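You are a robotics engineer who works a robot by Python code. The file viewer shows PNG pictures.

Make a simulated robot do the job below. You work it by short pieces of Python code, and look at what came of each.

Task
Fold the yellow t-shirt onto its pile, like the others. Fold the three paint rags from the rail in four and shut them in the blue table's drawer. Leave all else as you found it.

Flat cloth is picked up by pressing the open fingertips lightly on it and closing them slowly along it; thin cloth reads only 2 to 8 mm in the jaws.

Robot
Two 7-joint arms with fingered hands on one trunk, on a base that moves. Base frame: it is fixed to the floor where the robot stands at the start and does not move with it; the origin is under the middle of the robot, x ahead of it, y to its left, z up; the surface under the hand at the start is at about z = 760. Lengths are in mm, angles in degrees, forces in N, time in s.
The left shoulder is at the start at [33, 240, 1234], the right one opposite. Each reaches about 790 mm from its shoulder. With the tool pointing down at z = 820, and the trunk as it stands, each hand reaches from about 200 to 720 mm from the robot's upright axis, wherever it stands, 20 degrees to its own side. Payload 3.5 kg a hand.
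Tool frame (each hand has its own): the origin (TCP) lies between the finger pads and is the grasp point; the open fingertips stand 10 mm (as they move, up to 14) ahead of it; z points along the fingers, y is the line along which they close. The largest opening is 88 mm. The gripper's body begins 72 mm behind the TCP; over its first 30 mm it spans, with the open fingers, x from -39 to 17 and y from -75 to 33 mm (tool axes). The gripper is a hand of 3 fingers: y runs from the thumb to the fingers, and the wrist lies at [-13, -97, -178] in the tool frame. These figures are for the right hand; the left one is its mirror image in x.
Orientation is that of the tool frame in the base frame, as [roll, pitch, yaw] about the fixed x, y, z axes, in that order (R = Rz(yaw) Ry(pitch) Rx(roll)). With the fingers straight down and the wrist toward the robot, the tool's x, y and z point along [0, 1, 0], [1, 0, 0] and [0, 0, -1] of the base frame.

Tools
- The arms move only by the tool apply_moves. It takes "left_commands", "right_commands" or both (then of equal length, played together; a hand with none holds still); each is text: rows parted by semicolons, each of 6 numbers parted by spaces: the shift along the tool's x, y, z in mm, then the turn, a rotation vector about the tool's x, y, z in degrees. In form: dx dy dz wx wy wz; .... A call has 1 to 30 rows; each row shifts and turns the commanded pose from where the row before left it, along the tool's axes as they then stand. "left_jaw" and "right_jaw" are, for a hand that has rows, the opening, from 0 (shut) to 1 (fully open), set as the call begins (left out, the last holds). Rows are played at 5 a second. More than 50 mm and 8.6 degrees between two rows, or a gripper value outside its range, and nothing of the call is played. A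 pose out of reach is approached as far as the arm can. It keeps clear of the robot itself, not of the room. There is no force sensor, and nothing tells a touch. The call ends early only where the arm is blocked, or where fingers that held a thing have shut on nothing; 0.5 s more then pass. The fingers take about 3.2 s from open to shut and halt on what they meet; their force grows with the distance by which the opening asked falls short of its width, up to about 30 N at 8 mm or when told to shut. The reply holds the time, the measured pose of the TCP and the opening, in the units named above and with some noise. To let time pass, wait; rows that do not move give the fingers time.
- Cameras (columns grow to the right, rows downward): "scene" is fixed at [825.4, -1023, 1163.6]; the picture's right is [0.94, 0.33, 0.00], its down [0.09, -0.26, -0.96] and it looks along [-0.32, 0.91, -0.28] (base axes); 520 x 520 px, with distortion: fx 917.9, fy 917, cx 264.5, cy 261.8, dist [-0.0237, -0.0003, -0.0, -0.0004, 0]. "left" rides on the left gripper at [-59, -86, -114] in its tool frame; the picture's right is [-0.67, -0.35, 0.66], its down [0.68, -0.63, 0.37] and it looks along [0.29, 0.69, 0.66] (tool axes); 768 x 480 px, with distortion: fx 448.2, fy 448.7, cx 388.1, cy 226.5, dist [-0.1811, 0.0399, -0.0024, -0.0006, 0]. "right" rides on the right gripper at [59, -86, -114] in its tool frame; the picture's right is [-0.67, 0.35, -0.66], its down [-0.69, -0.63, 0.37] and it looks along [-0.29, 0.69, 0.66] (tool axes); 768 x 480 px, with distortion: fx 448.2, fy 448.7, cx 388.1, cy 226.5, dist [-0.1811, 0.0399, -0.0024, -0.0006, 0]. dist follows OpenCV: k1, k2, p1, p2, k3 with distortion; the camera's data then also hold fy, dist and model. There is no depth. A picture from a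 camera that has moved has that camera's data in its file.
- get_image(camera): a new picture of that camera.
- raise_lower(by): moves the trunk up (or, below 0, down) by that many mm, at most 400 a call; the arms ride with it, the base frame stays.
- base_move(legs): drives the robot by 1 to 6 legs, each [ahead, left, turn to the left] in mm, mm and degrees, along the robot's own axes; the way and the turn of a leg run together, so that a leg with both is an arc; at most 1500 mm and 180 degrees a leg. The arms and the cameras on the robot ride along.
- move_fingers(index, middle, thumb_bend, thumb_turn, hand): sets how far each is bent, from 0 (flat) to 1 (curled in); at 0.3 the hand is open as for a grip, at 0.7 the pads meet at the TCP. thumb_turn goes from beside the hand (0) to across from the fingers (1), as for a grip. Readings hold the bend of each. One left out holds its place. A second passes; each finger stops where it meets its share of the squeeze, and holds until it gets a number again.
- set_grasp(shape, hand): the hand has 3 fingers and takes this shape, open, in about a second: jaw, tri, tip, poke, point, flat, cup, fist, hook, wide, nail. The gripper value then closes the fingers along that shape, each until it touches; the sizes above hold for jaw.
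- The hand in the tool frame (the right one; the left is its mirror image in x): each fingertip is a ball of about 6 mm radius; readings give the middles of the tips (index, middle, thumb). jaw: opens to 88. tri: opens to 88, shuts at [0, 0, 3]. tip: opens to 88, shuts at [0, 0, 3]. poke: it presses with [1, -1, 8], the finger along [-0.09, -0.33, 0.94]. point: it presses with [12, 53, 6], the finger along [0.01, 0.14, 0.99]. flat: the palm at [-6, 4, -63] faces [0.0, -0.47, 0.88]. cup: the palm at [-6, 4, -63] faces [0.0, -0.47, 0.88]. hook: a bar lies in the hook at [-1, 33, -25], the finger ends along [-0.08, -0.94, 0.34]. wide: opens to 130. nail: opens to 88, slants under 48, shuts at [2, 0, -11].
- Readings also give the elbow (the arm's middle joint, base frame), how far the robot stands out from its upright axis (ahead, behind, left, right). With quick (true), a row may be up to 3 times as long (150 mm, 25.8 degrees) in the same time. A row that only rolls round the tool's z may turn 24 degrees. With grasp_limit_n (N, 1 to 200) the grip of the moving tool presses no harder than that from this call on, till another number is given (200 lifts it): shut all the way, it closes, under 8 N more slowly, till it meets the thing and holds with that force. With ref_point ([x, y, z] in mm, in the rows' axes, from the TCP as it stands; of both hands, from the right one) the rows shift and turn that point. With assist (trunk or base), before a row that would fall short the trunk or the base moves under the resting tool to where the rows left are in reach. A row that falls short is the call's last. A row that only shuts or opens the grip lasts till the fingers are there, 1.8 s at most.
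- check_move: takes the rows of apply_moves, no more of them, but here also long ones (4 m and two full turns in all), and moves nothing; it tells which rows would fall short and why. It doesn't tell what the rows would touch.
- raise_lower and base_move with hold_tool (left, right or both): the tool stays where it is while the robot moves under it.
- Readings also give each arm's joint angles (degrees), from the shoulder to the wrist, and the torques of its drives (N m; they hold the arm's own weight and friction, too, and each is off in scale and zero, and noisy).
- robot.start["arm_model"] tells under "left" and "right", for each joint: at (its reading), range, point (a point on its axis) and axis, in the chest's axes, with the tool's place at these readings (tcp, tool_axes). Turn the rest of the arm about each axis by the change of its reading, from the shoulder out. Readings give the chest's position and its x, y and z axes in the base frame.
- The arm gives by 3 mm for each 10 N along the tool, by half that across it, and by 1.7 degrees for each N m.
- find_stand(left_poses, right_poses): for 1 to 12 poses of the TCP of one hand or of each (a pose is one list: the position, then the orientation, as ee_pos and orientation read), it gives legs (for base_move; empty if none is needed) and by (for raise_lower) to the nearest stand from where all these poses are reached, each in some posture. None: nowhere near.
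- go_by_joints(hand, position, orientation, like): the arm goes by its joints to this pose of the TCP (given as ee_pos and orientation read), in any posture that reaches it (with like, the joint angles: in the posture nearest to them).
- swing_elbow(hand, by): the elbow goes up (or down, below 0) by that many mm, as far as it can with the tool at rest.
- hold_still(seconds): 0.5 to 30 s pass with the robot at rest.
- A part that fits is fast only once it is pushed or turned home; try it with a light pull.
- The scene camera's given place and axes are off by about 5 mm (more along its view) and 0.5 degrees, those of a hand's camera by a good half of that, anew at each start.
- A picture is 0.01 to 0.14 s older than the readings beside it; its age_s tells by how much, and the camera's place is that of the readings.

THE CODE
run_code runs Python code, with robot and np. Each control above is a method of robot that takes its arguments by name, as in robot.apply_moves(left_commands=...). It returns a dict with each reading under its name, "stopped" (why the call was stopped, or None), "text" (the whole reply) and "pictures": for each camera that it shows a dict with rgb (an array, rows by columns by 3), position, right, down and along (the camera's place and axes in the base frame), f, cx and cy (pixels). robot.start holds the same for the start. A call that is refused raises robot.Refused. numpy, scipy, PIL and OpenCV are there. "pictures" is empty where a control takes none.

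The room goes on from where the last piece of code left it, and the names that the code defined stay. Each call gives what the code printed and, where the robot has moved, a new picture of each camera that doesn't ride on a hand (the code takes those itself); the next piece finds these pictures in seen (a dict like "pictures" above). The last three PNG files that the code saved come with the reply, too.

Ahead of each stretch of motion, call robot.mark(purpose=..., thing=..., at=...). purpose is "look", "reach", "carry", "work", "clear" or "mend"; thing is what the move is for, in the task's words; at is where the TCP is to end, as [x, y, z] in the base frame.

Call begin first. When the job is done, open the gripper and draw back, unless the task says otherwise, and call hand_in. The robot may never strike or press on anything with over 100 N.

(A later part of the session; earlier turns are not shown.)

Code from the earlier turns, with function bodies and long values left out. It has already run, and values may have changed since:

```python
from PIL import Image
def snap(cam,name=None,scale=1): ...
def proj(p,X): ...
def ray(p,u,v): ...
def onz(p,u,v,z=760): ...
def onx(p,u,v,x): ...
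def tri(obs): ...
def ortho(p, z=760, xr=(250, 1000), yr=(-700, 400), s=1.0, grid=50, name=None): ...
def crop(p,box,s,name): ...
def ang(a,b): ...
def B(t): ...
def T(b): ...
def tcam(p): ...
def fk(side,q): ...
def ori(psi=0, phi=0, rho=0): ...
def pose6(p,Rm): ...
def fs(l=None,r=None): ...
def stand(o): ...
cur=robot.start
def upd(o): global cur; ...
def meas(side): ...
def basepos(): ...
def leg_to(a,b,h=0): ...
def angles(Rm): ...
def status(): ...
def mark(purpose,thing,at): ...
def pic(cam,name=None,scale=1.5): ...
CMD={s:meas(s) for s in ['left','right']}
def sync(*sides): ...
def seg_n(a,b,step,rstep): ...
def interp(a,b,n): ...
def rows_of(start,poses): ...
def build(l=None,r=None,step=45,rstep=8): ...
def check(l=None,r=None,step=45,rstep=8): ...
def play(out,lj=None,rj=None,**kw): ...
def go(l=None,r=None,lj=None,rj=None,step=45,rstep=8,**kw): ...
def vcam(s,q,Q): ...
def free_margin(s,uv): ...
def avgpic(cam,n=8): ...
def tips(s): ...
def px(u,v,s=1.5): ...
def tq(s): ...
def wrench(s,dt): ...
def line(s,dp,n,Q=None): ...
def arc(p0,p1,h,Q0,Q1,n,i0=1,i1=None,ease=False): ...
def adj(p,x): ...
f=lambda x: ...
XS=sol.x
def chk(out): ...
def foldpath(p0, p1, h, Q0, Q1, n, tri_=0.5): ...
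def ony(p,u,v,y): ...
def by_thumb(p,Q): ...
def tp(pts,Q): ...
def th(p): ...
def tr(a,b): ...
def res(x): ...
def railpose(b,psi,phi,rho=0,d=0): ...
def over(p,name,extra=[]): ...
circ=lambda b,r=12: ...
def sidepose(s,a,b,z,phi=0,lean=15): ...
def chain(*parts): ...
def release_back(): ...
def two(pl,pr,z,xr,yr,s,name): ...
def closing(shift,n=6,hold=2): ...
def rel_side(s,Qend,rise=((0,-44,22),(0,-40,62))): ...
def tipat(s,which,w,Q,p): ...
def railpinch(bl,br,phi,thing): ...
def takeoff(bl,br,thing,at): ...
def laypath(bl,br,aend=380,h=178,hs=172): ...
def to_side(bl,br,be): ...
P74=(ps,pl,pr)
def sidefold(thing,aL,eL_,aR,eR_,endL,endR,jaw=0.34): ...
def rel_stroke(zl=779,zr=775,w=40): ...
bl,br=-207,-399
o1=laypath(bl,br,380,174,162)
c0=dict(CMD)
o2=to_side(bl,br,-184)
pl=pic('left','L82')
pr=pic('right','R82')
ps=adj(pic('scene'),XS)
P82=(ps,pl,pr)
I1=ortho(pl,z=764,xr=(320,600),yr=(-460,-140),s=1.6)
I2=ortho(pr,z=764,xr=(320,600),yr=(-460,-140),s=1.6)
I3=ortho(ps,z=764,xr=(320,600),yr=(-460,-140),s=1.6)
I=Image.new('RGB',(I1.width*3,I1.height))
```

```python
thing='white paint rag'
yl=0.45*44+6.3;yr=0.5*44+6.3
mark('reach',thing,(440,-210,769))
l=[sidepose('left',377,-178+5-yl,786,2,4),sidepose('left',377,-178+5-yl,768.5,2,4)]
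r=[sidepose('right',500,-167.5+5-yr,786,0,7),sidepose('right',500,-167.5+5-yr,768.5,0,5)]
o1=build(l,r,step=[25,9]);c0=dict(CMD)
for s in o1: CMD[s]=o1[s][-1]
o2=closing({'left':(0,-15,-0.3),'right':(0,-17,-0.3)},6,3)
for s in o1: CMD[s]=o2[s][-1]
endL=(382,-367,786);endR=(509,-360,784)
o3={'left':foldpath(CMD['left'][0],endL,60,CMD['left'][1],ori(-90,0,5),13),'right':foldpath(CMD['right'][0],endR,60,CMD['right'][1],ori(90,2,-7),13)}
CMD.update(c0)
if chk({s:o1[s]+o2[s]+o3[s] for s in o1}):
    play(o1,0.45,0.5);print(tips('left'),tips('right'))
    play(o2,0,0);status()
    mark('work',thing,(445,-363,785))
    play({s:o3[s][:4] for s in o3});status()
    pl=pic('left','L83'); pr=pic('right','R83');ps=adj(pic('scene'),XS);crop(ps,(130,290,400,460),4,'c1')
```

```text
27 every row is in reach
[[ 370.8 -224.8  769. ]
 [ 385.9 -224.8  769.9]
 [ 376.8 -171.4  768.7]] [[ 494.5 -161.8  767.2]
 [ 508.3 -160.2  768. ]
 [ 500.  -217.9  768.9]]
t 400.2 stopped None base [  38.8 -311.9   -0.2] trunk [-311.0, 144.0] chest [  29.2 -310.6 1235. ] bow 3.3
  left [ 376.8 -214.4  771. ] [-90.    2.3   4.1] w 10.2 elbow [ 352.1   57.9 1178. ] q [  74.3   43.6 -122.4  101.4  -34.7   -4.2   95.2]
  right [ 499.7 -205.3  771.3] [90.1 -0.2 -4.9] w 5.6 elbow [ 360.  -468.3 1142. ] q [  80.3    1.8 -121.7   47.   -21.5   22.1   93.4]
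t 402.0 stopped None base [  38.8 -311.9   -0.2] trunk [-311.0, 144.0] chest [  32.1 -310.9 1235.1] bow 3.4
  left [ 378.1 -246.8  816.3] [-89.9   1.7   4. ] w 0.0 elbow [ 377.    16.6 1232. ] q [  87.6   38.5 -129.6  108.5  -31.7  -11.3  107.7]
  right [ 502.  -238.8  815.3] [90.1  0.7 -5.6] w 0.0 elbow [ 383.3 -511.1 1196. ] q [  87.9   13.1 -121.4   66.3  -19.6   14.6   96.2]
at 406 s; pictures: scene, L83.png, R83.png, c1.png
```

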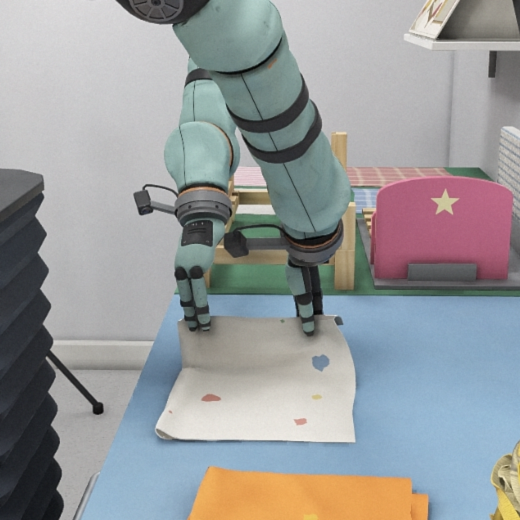

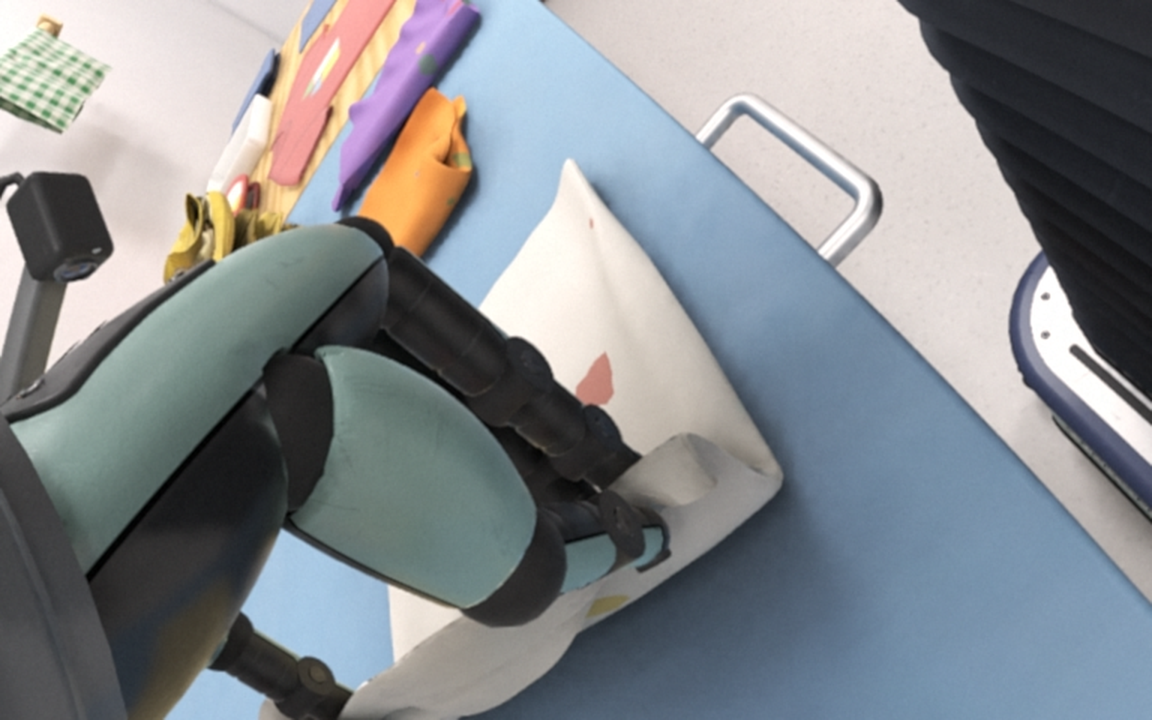

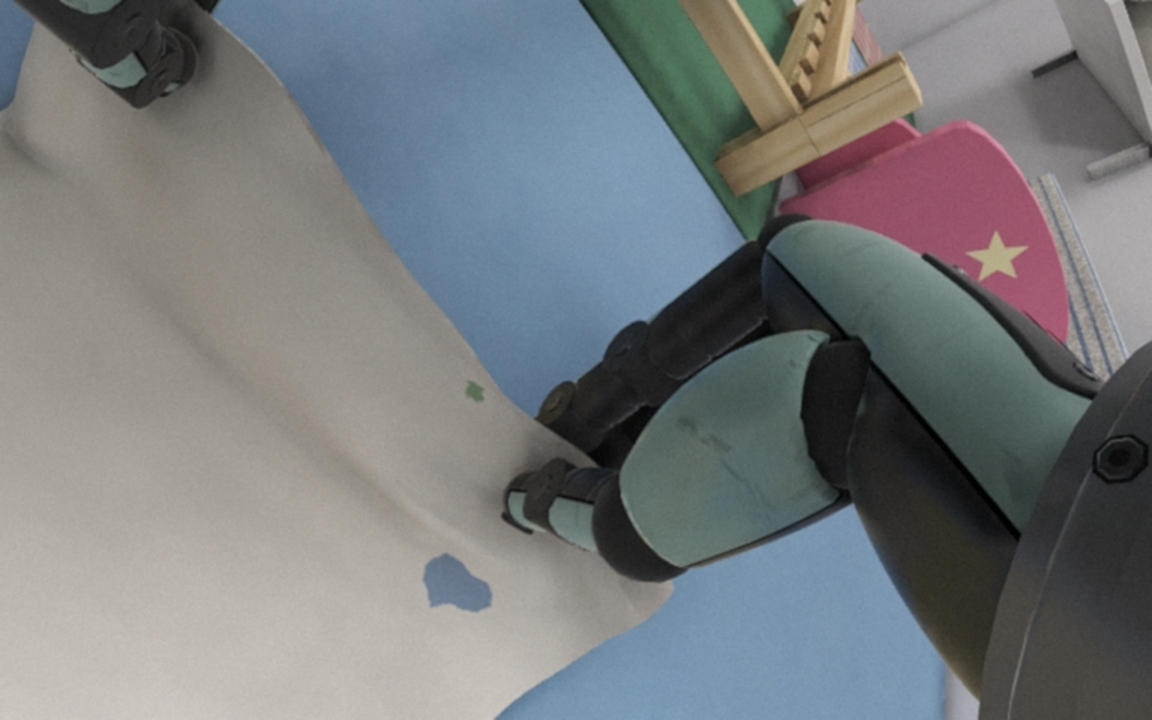

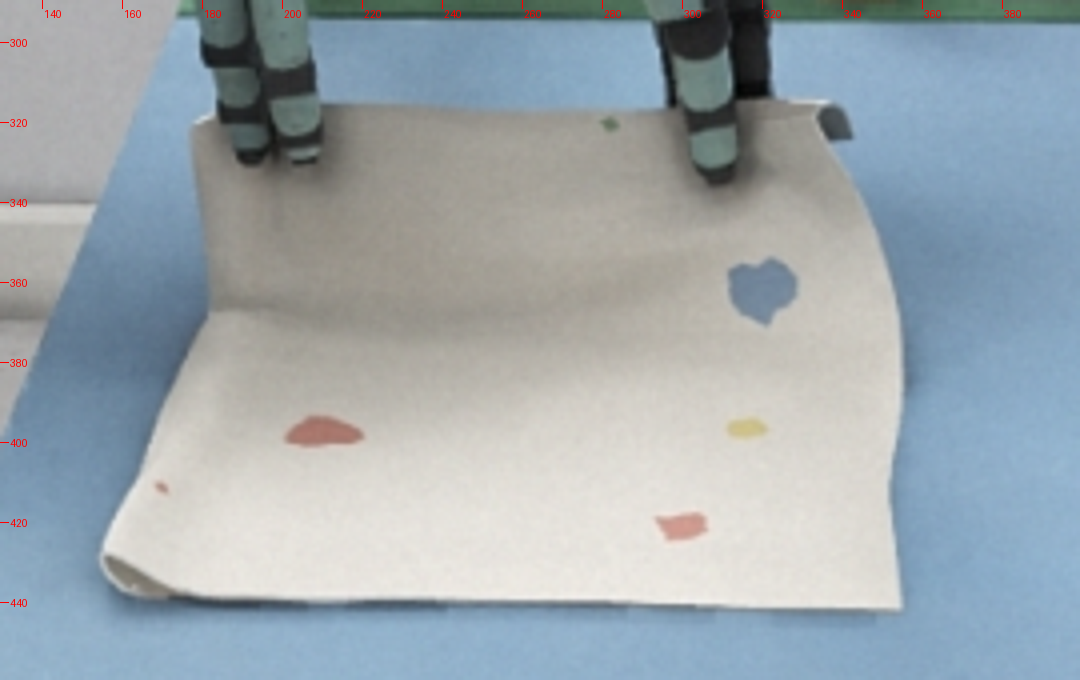

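```python
s0=P82[0]
print('now',onz(ps,163,438,763),onz(ps,355,441,763),'before',onz(s0,171,442,763),onz(s0,364,441.5,763))
d=(onz(ps,355,441,763)-onz(s0,364,441.5,763)+onz(ps,163,438,763)-onz(s0,171,442,763))/2;d[2]=0;print(d)
rest={s:[(p+d*(i+1)/9,Q) for i,(p,Q) in enumerate(o3[s][4:])] for s in o3}
play(rest);status()
pl=pic('left','L84'); pr=pic('right','R84');ps=adj(pic('scene'),XS);crop(ps,(130,310,400,470),4,'c1')
```

```text
now [ 361.5 -419.1  763. ] [ 544.5 -421.   763. ] before [ 370.3 -427.2  763. ] [ 553.  -421.8  763. ]
[-8.6  4.4  0. ]
t 411.2 stopped None base [  38.8 -311.9   -0.2] trunk [-311.0, 144.0] chest [  31.6 -312.3 1235.2] bow 3.4
  left [ 374.4 -364.2  786.3] [-90.1   0.    5.2] w 0.0 elbow [ 387.1 -112.3 1208. ] q [  90.6   13.6 -130.3   94.3  -13.8  -16.7  109.8]
  right [ 500.  -354.5  783.9] [89.9  1.6 -6.9] w 0.0 elbow [ 373.7 -612.8 1173. ] q [  77.8   30.6 -116.2   75.   -24.1   14.5   82.3]
at 415 s; pictures: scene, L84.png, R84.png, c1.png
```

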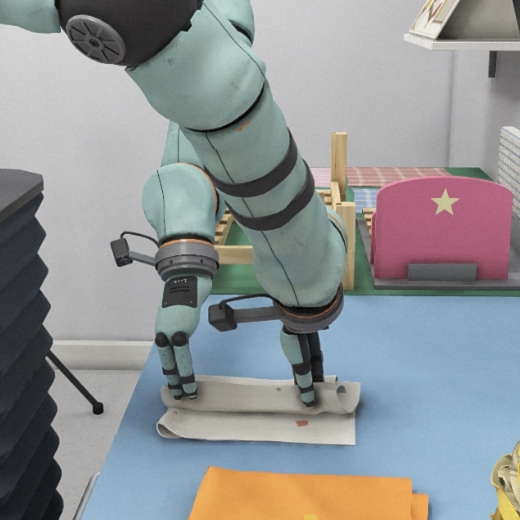

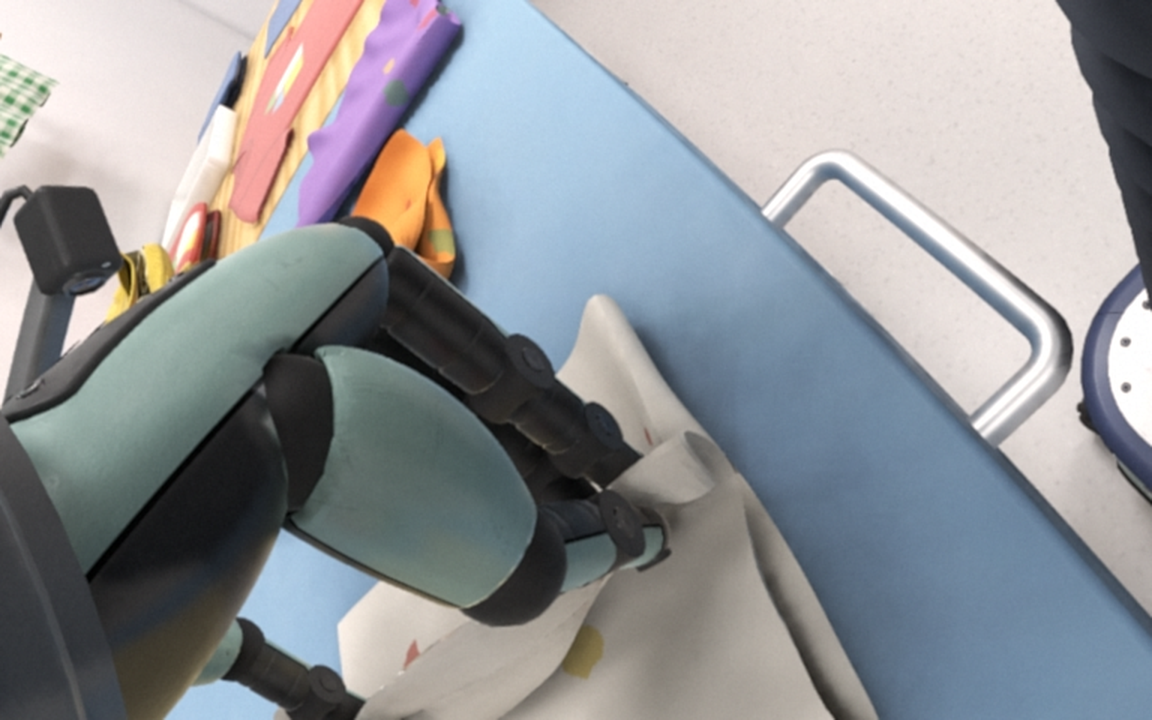

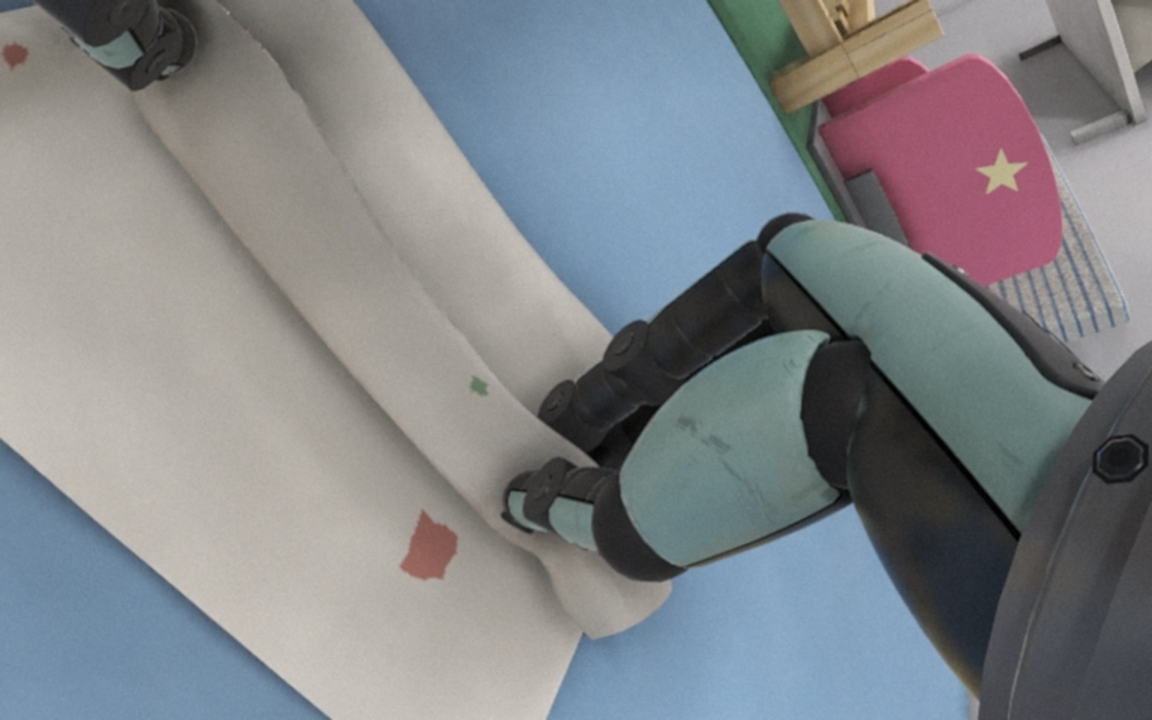

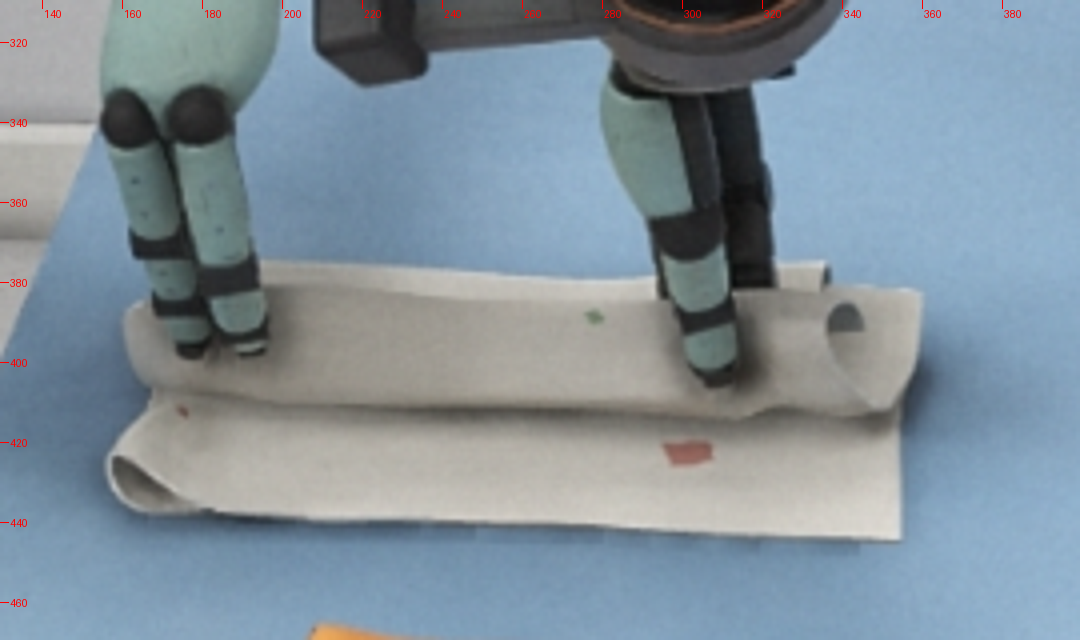

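```python
def rel_stroke(zl=779,zr=776,w=46,back=21,fwd=66):
    QL=ori(-90,22,5);QR=ori(90,-13,-5)
    (pL,Q1),(pR,Q2)=CMD['left'],CMD['right']
    a={'left':interp(CMD['left'],(pL+[0,-2,4],QL),5),'right':interp(CMD['right'],(pR+[0,-2,2],QR),5)}
    l=[tipat('left','thumb',w,QL,p) for p in ((pL[0],pL[1]+back,zl+1),(pL[0],pL[1]-fwd+6,zl),(pL[0],pL[1]-fwd,zl+24))]
    r=[tipat('right','fingers',w,QR,p) for p in ((pR[0],pR[1]+back,zr+1),(pR[0],pR[1]-fwd,zr),(pR[0],pR[1]-fwd-6,zr+24))]
    return chain(a,(l,r,[12,14,25],8))
mark('clear','white paint rag',(440,-440,860))
out=chain(rel_stroke(),([sidepose('left',372,-415,865,8,6)],[sidepose('right',495,-455,860,-8,7)],32,8))
print(chk(out));play(out,0.53,0.53);status()
pl=pic('left','L85'); pr=pic('right','R85');ps=adj(pic('scene'),XS);P85=(ps,pl,pr);crop(ps,(130,340,430,500),4,'c1')
```

```text
16 every row is in reach
True
t 420.6 stopped None base [  38.8 -311.9   -0.2] trunk [-311.0, 144.0] chest [  31.9 -312.3 1236. ] bow 3.4
  left [ 372.  -415.1  864.7] [-90.    8.1   6.2] w 46.9 elbow [ 390.  -113.1 1251. ] q [  97.3   16.3 -123.2  102.   -12.5  -20.4  113.3]
  right [ 493.3 -454.   860. ] [89.7 -8.1 -6.8] w 46.2 elbow [ 370.6 -649.6 1286. ] q [  96.8   43.2 -132.1   94.   -22.4   13.3   87.3]
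at 421 s; pictures: scene, L85.png, R85.png, c1.png
```

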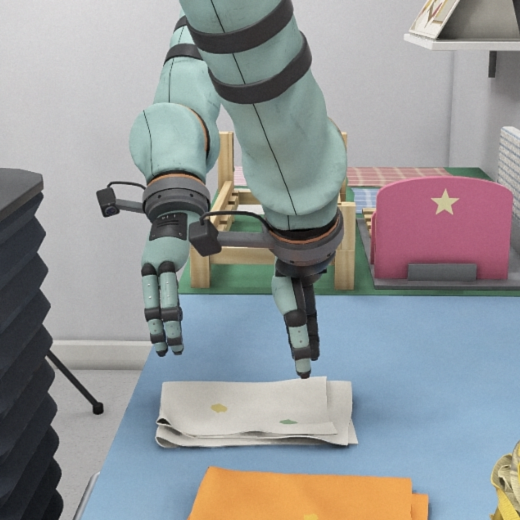

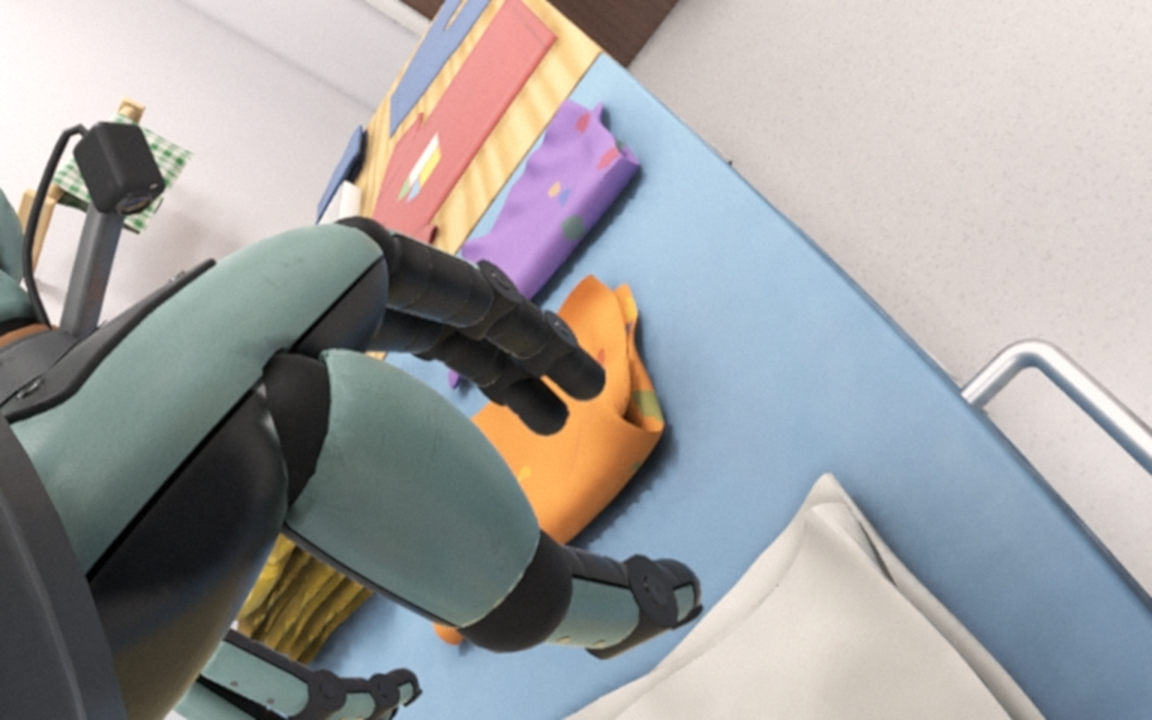

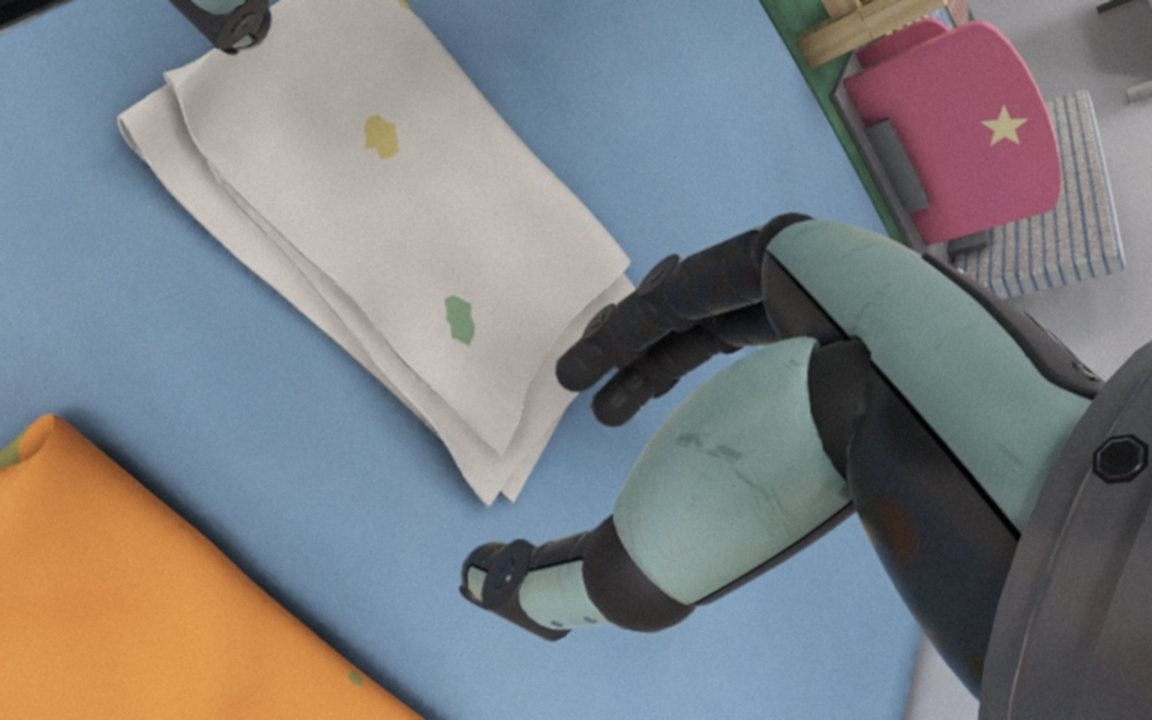

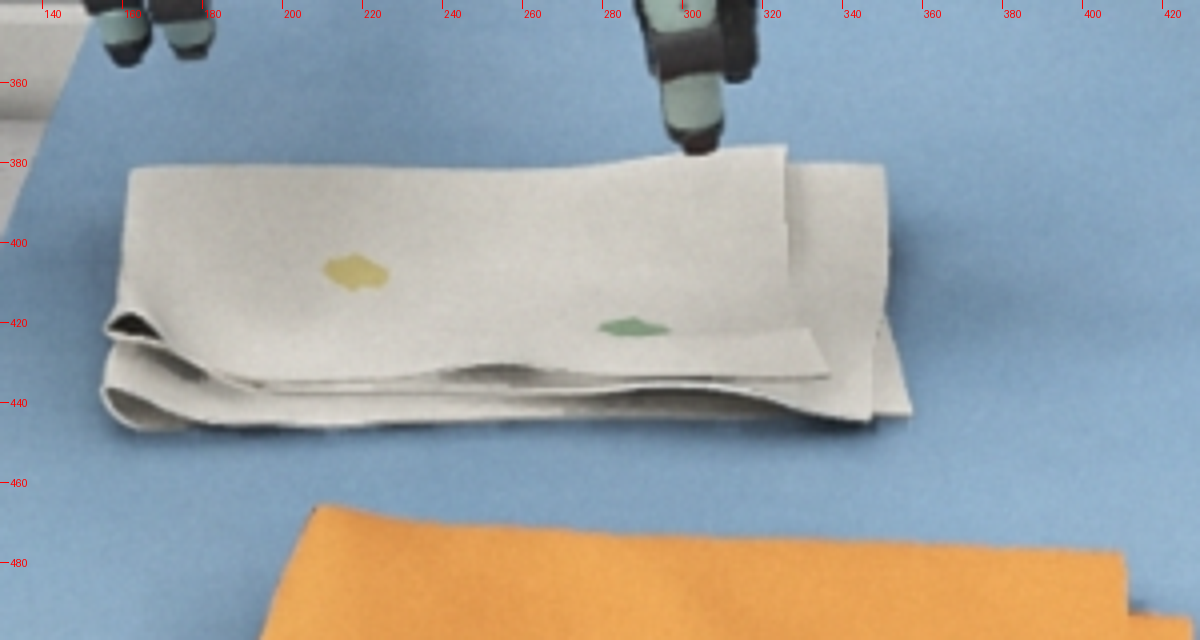

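```python
l74=P74[1];l82=P82[1];l85=P85[1]
l84=vcam('left',(374.4,-364.2,786.3),ori(-90.1,0,5.2));l83=vcam('left',(378.1,-246.8,816.3),ori(-89.9,1.7,4.0))
print('right bend',tri([(l74,*px(869,174)),(l82,*px(711,63)),(l83,*px(745,103)),(l84,*px(838,163)),(l85,*px(1030,352))]))
print('left bend',tri([(l74,*px(1053,322)),(l82,*px(812,131)),(l83,*px(870,194)),(l84,*px(1052,338))]))
print('column front', ony(ps,75,330,-423),'(base 97)', ony(ps,57,330,-312),'(base 39)')
print('base bumper',onz(l84,*px(1082,380),250),onz(l82,*px(980,255),250),tri([(l84,*px(1126,343)),(l83,*px(1045,297)),(l82,*px(1010,242))]))
print('white',tri([(P85[2],*px(118,120)),(l85,*px(829,474))]),tri([(P85[2],*px(166,73)),(l85,*px(808,506))]))
print(cur['stands out'])
```

```text
right bend (array([ 282.4, -464.3,  681.1]), [0.4848206085643454, 1.8141815487006747, 0.6986752888438089, 0.2570034447398329, 1.909291415293905])
left bend (array([ 282.6, -352.5,  685.5]), [0.9962413333714776, 1.8710730369579596, 0.31165713915807164, 1.413199559388724])
column front [ 284.5 -423.   873.6] (base 97) [ 237.  -312.   832.5] (base 39)
base bumper [ 247.4 -464.2  250. ] [ 227.5 -472.5  250. ] (array([ 197.1, -463.9,  237.8]), [0.6185493028383419, 0.8703297279974831, 1.2246221516597948])
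white (array([ 359. , -434.2,  769.8]), [0.36532622979871404, 0.3653262297987145]) (array([ 362.3, -420.3,  788.5]), [2.5134562645099843, 2.513456264509914])
[490.0, 260.0, 300.0, 410.0]
at 421 s; pictures: none, as the robot has not moved
```

```python
mark('reach',"blue table's drawer",(165,-398,800))
l=[((410,-270,895),ori(-55,10,3)),((455,-90,885),ori(-12,12))]
r=[((480,-480,905),ori(55,0,-4)),((470,-480,930),ori(18,5))]
out=build(l,r,step=45);
if chk(out):
    play(out,0.5,0.5)
    upd(robot.base_move(legs=[leg_to(-250,-620,0)]));sync();status()
    upd(robot.raise_lower(by=-85));sync();status()
pl=pic('left','L86'); pr=pic('right','R86');P86=(pl,pr)
```

```text
11 every row is in reach
t 427.1 stopped None base [-251.9 -621.6    0.3] trunk [-311.0, 144.0] chest [-259.7 -617.5 1235.2] bow 3.4
  left [ 162.1 -391.7  884.1] [-11.3  12.2  -0.1] w 43.9 elbow [   0.9 -158.4 1248. ] q [  79.2   67.3 -121.6  126.3    7.8  -63.8  137.7]
  right [ 179.8 -779.9  930. ] [18.3  4.9 -0.3] w 44.2 elbow [   44.6 -1020.4  1311. ] q [  97.9   59.2 -126.1  126.5   27.2  -54.9  128.9]
t 428.7 stopped None base [-251.7 -621.6    0.3] trunk [-226.0, 229.0] chest [-234.9 -616.9 1149.2] bow 8.1
  left [ 161.7 -391.1  800. ] [-11.3  12.1  -0.1] w 43.9 elbow [ -98.1 -109.8 1037. ] q [ 28.   70.3 -56.6 131.5  20.1 -64.7  93.9]
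  right [ 179.4 -779.6  845.9] [18.3  4.8 -0.5] w 44.2 elbow [   -3.  -1092.5  1088. ] q [ 57.   68.4 -73.  132.9  43.4 -73.3  95.9]
at 429 s; pictures: scene, L86.png, R86.png
```

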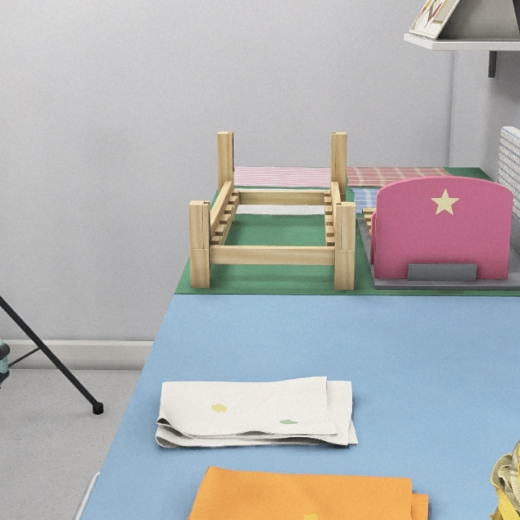

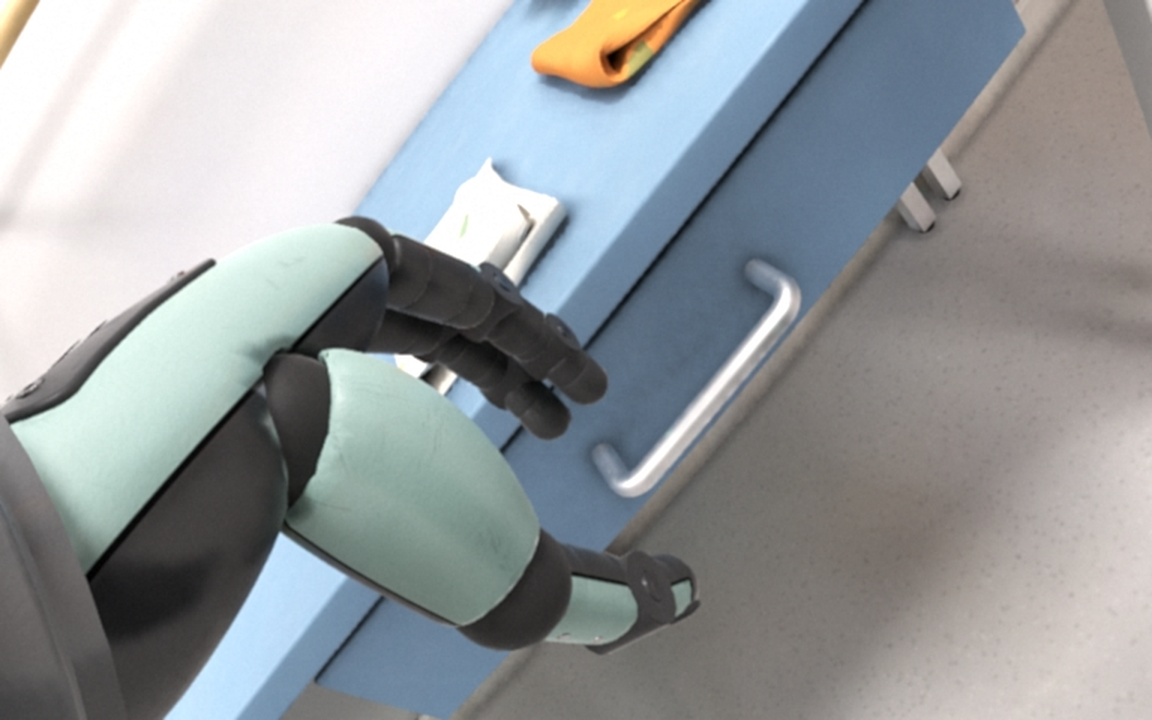

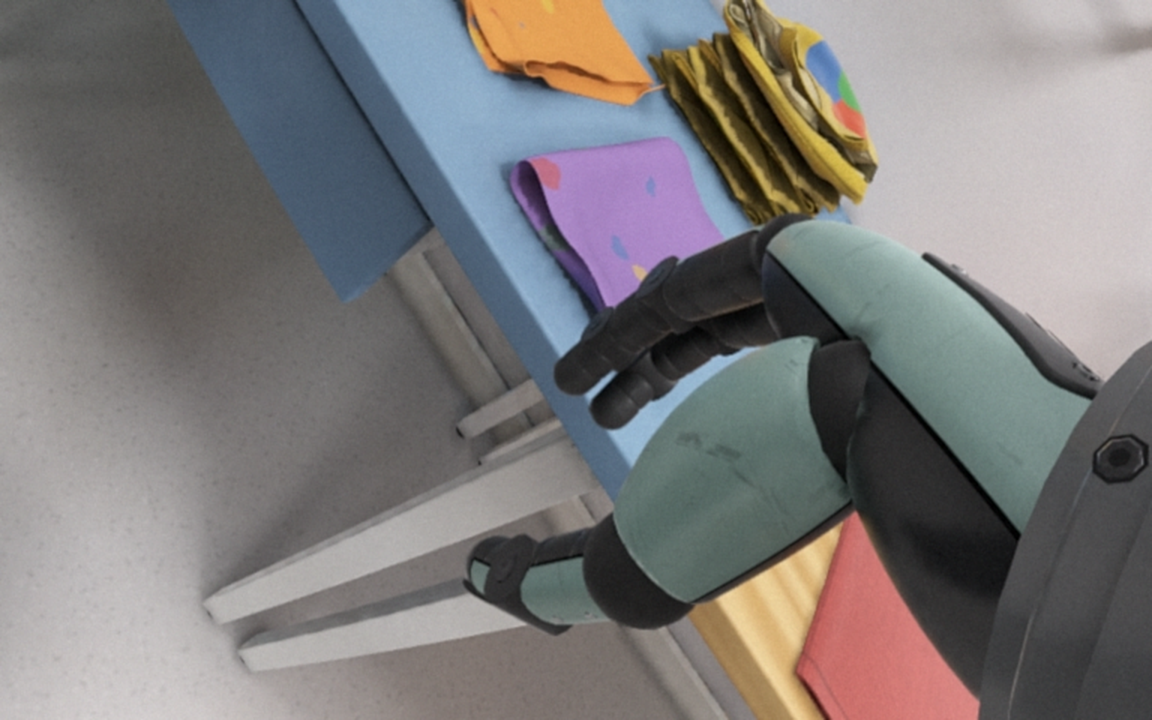

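```python
print('bottom right corner',tr((1026,35),(345,303)))
print('leg foot',tri([(pl,*px(753,270)),(P74[1],*px(820,215))]), onz(pl,*px(753,270),683),onz(pl,*px(603,457),683),'bends',onz(pl,*px(790,297),683),onz(pl,*px(631,486),683))
for a in (315,320):
    print(a,'TR',onx(pr,*px(432,224),a),'BR',onx(pr,*px(345,303),a),'TL',onx(pl,*px(315,681),a),'BL',onx(pl,*px(448,719),a),'top edge',onx(pl,*px(700,192),313))
for phi,psi in ((50,-8),(60,-8),(40,-10)):
    Q=ori(psi,phi);H=np.array([282.5,-398,683]);g=H+Q[:,2]*3
    l=[(g-Q[:,2]*60,Q),(g,Q),(g+[-150,0,0],Q),(g+[-300,0,0],Q)]
    print(phi,psi,end=' ');chk(build(l,None,step=40))
```

```text
bottom right corner (array([ 318.1, -676.1,  633.3]), [3.5727778507711445, 3.5727778507711787])
leg foot (array([ 311. , -467.1,  685.7]), [0.44989533122483616, 0.4498953312248717]) [ 314.9 -468.   683. ] [ 313.3 -345.8  683. ] bends [ 280.6 -465.6  683. ] [ 282.1 -349.5  683. ]
315 TR [ 315.  -679.3  732.8] BR [ 315.  -677.4  643. ] TL [ 315.  -145.2  733.1] BL [ 315.  -143.4  640. ] top edge [ 313.  -477.1  736.4]
320 TR [ 320.  -677.8  728.2] BR [ 320.  -675.8  636.6] TL [ 320.  -140.   730.1] BL [ 320.  -138.2  635.3] top edge [ 313.  -477.1  736.4]
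50 -8 15 left hand would fall short: row 13, 14, 15 (row 13: the arm would meet the robot's body; short by 25.0 mm and 0.0 degrees; the last pose is in reach with the trunk moved by -100.0 mm; with assist the robot looks for a place from which the rows are in reach)
60 -8 17 left hand would fall short: row 15, 16, 17 (row 15: the arm would meet the robot's body; short by 25.0 mm and 0.0 degrees; the last pose is in reach with the trunk moved by -150.0 mm; with assist the robot looks for a place from which the rows are in reach)
40 -10 14 every row is in reach
at 429 s; pictures: scene
```

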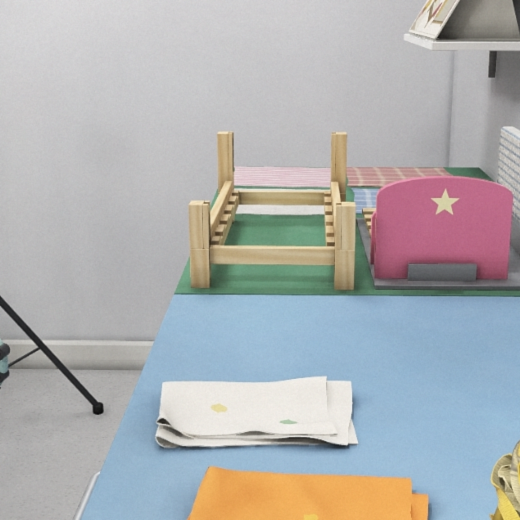

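```python
QH=ori(-8,40);H=np.array([282.,-400,683.5]);g=H+QH[:,2]*2
mark('reach',"blue table's drawer",g)
out=build([(g-QH[:,2]*70+[-5,0,0],ori(-9,36)),(g-QH[:,2]*22,QH),(g,QH)],None,step=[30,20,11])
if chk(chain(out,([(g+[-300,0,0],QH)],None,50,8))):
    play(out,0.36);status()
    pl=pic('left','L87');print(tips('left'))
```

```text
15 left hand would fall short: row 14, 15 (row 14: the arm would meet the robot's body; short by 50.0 mm and 0.0 degrees; the last pose is in reach with the trunk moved by -50.0 mm; with assist the robot looks for a place from which the rows are in reach)
at 429 s; pictures: scene
```

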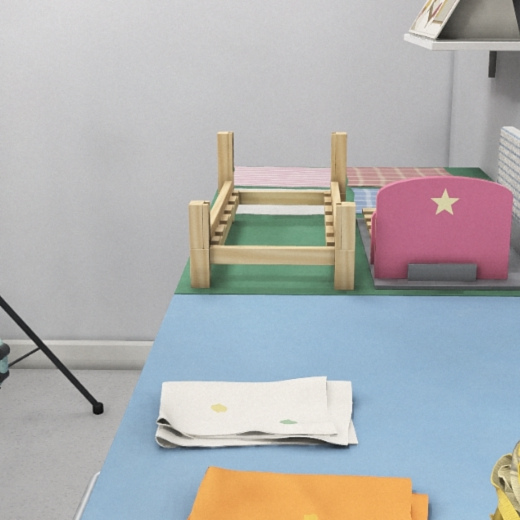

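```python
QH=ori(-11,40);H=np.array([282.,-387,683.5]);g=H+QH[:,2]*2
mark('reach',"blue table's drawer",g)
out=build([(g-QH[:,2]*70+[-5,0,0],ori(-11,36)),(g-QH[:,2]*22,QH),(g,QH)],None,step=[30,20,11])
if chk(chain(out,([(g+[-315,0,0],QH)],None,25,8))):
    play(out,0.36);status()
    pl=pic('left','L87');print(tips('left'))
```

```text
22 every row is in reach
t 431.6 stopped None base [-251.7 -621.6    0.3] trunk [-226.0, 229.0] chest [-234.4 -617.1 1148.9] bow 8.1
  left [ 284.5 -386.5  680.8] [-11.   40.   -0.4] w 31.7 elbow [-109.4 -210.   906. ] q [ 19.9  39.  -47.   79.7 -70.1 -30.9 133.7]
  right [ 179.8 -779.6  844.7] [18.3  4.8 -0.4] w 44.2 elbow [   -3.  -1092.5  1088. ] q [ 57.   68.3 -73.2 132.7  43.3 -73.2  96. ]
[[ 301.6 -395.4  693.1]
 [ 304.  -381.1  693.2]
 [ 268.9 -383.3  664.3]]
at 432 s; pictures: scene, L87.png
```

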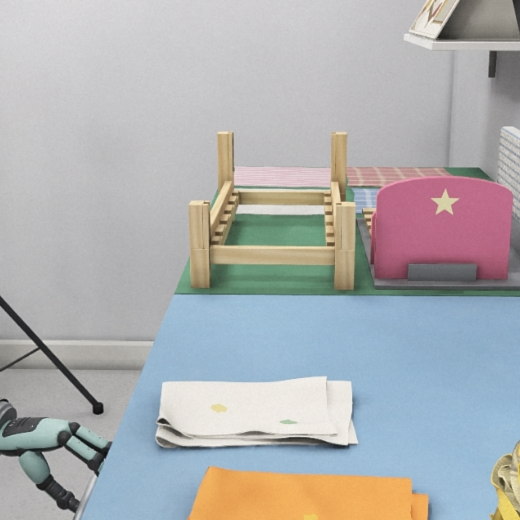

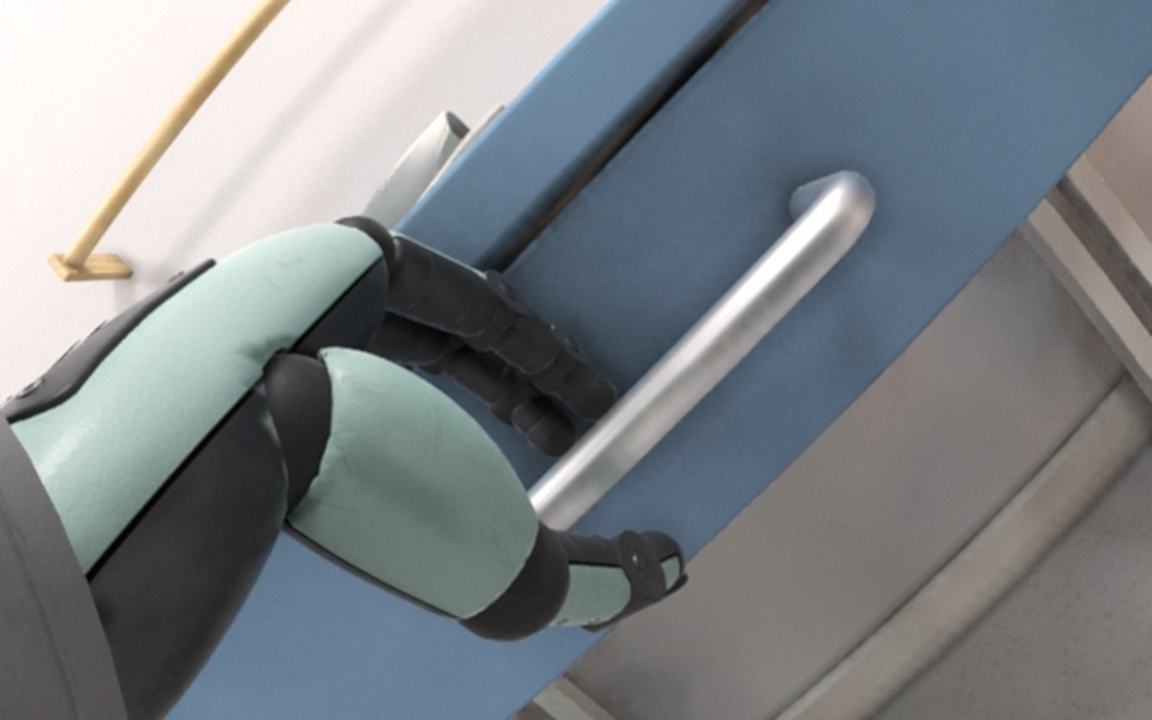

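```python
play({'left':[CMD['left']]*4},0);status();tq0=np.array(cur['left_joint torques'])
mark('work',"blue table's drawer",g+[-300,0,0])
play({'left':[(g+[-d,0,0],QH) for d in (3,8,15,26,40)]});status();print(np.array(cur['left_joint torques'])-tq0, tips('left'))
pl=pic('left','L88');pr=pic('right','R88')
```

```text
t 434.0 stopped None base [-251.7 -621.6    0.3] trunk [-226.0, 229.0] chest [-232.4 -616.4 1148.8] bow 8.2
  left [ 285.5 -386.1  677.4] [-10.7  39.9  -0.7] w 0.0 elbow [-109.7 -210.9  905. ] q [ 19.9  38.7 -47.1  79.2 -70.7 -31.  134.4]
  right [ 180.5 -779.1  844.6] [18.3  4.7 -0.5] w 44.2 elbow [   -3.  -1092.5  1088. ] q [ 57.   68.4 -73.1 133.   43.2 -73.3  96.1]
t 435.5 stopped None base [-251.7 -621.6    0.3] trunk [-226.0, 229.0] chest [-233.1 -616.3 1148.9] bow 8.2
  left [ 245.2 -385.9  676.9] [-10.8  40.1  -0.1] w 0.0 elbow [-142.1 -200.8  904. ] q [ 13.6  40.4 -46.2  86.2 -70.2 -33.9 132. ]
  right [ 180.2 -779.   844.5] [18.3  4.7 -0.5] w 44.2 elbow [   -3.  -1092.5  1088. ] q [ 57.   68.4 -73.2 132.9  43.2 -73.3  96. ]
[-1.5 -0.2 -0.9  0.8 -0.1  0.2 -0. ] [[ 249.5 -392.   677.2]
 [ 247.3 -377.2  675.5]
 [ 242.7 -386.3  673.3]]
at 435 s; pictures: scene, L88.png, R88.png
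```

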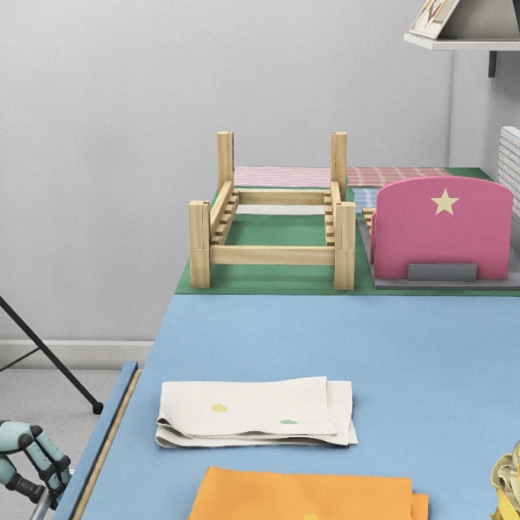

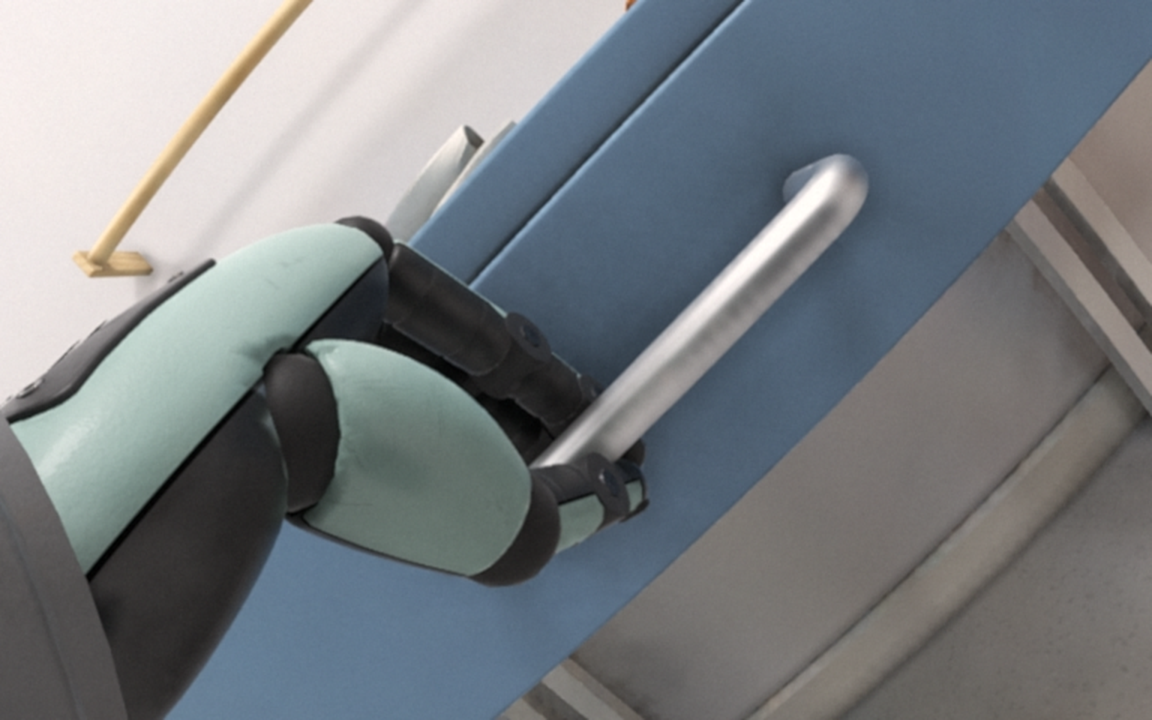

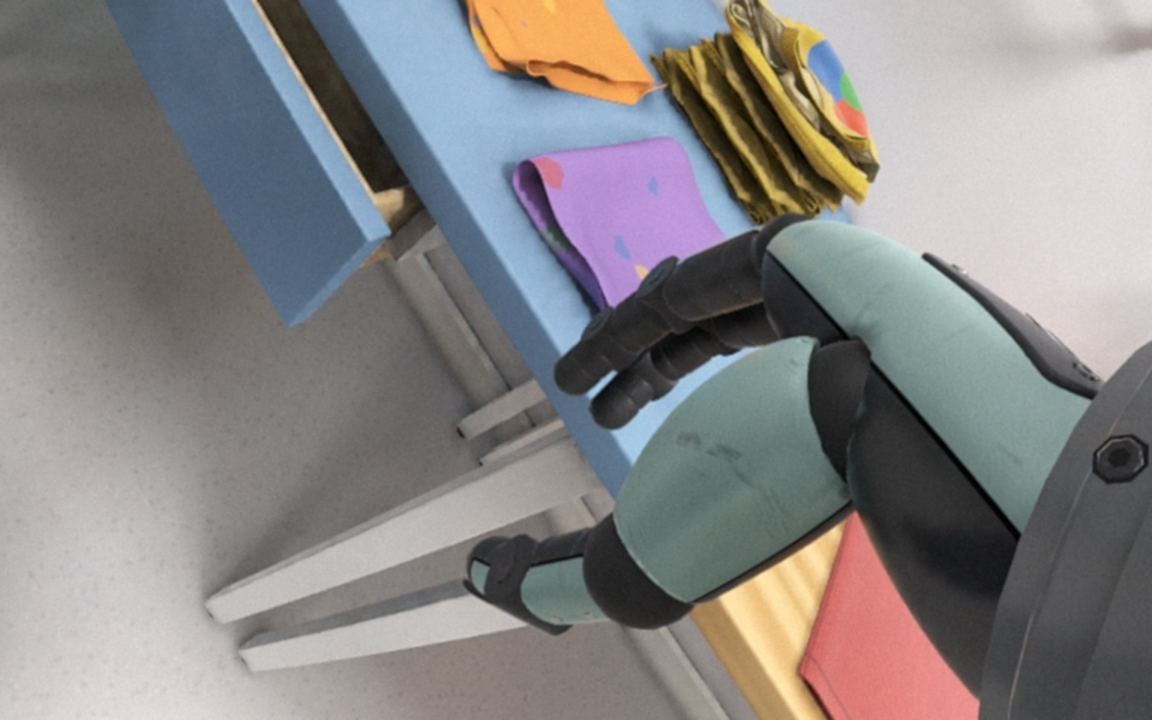

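```python
g2=g+[0,0,-4]
ds=[58,80,104,128,152,174,194,210,222,232,241,250]
ok=play({'left':[(g2+[-d,0,0],QH) for d in ds]});status();print(meas('left')[0]-CMD['left'][0],np.array(cur['left_joint torques'])-tq0)
pr=pic('right','R89');ps=adj(pic('scene','S89'),XS)
```

```text
t 438.3 stopped None base [-251.7 -621.6    0.3] trunk [-226.0, 229.0] chest [-235.  -616.6 1148.9] bow 8.1
  left [  36.1 -385.6  675.7] [-10.8  40.3  -0.1] w 0.0 elbow [-280.7 -168.1  941. ] q [-13.8  48.3 -50.8 105.6 -84.4 -52.2 142.6]
  right [ 179.7 -779.2  844.6] [18.3  4.8 -0.5] w 44.2 elbow [   -3.  -1092.5  1087. ] q [ 57.   68.3 -73.2 132.6  43.3 -73.1  95.9]
[ 2.8  1.7 -2.3] [-11.   -0.7  -8.1  -2.5  -0.1   0.8  -0.1]
at 438 s; pictures: scene, R89.png, S89.png
```

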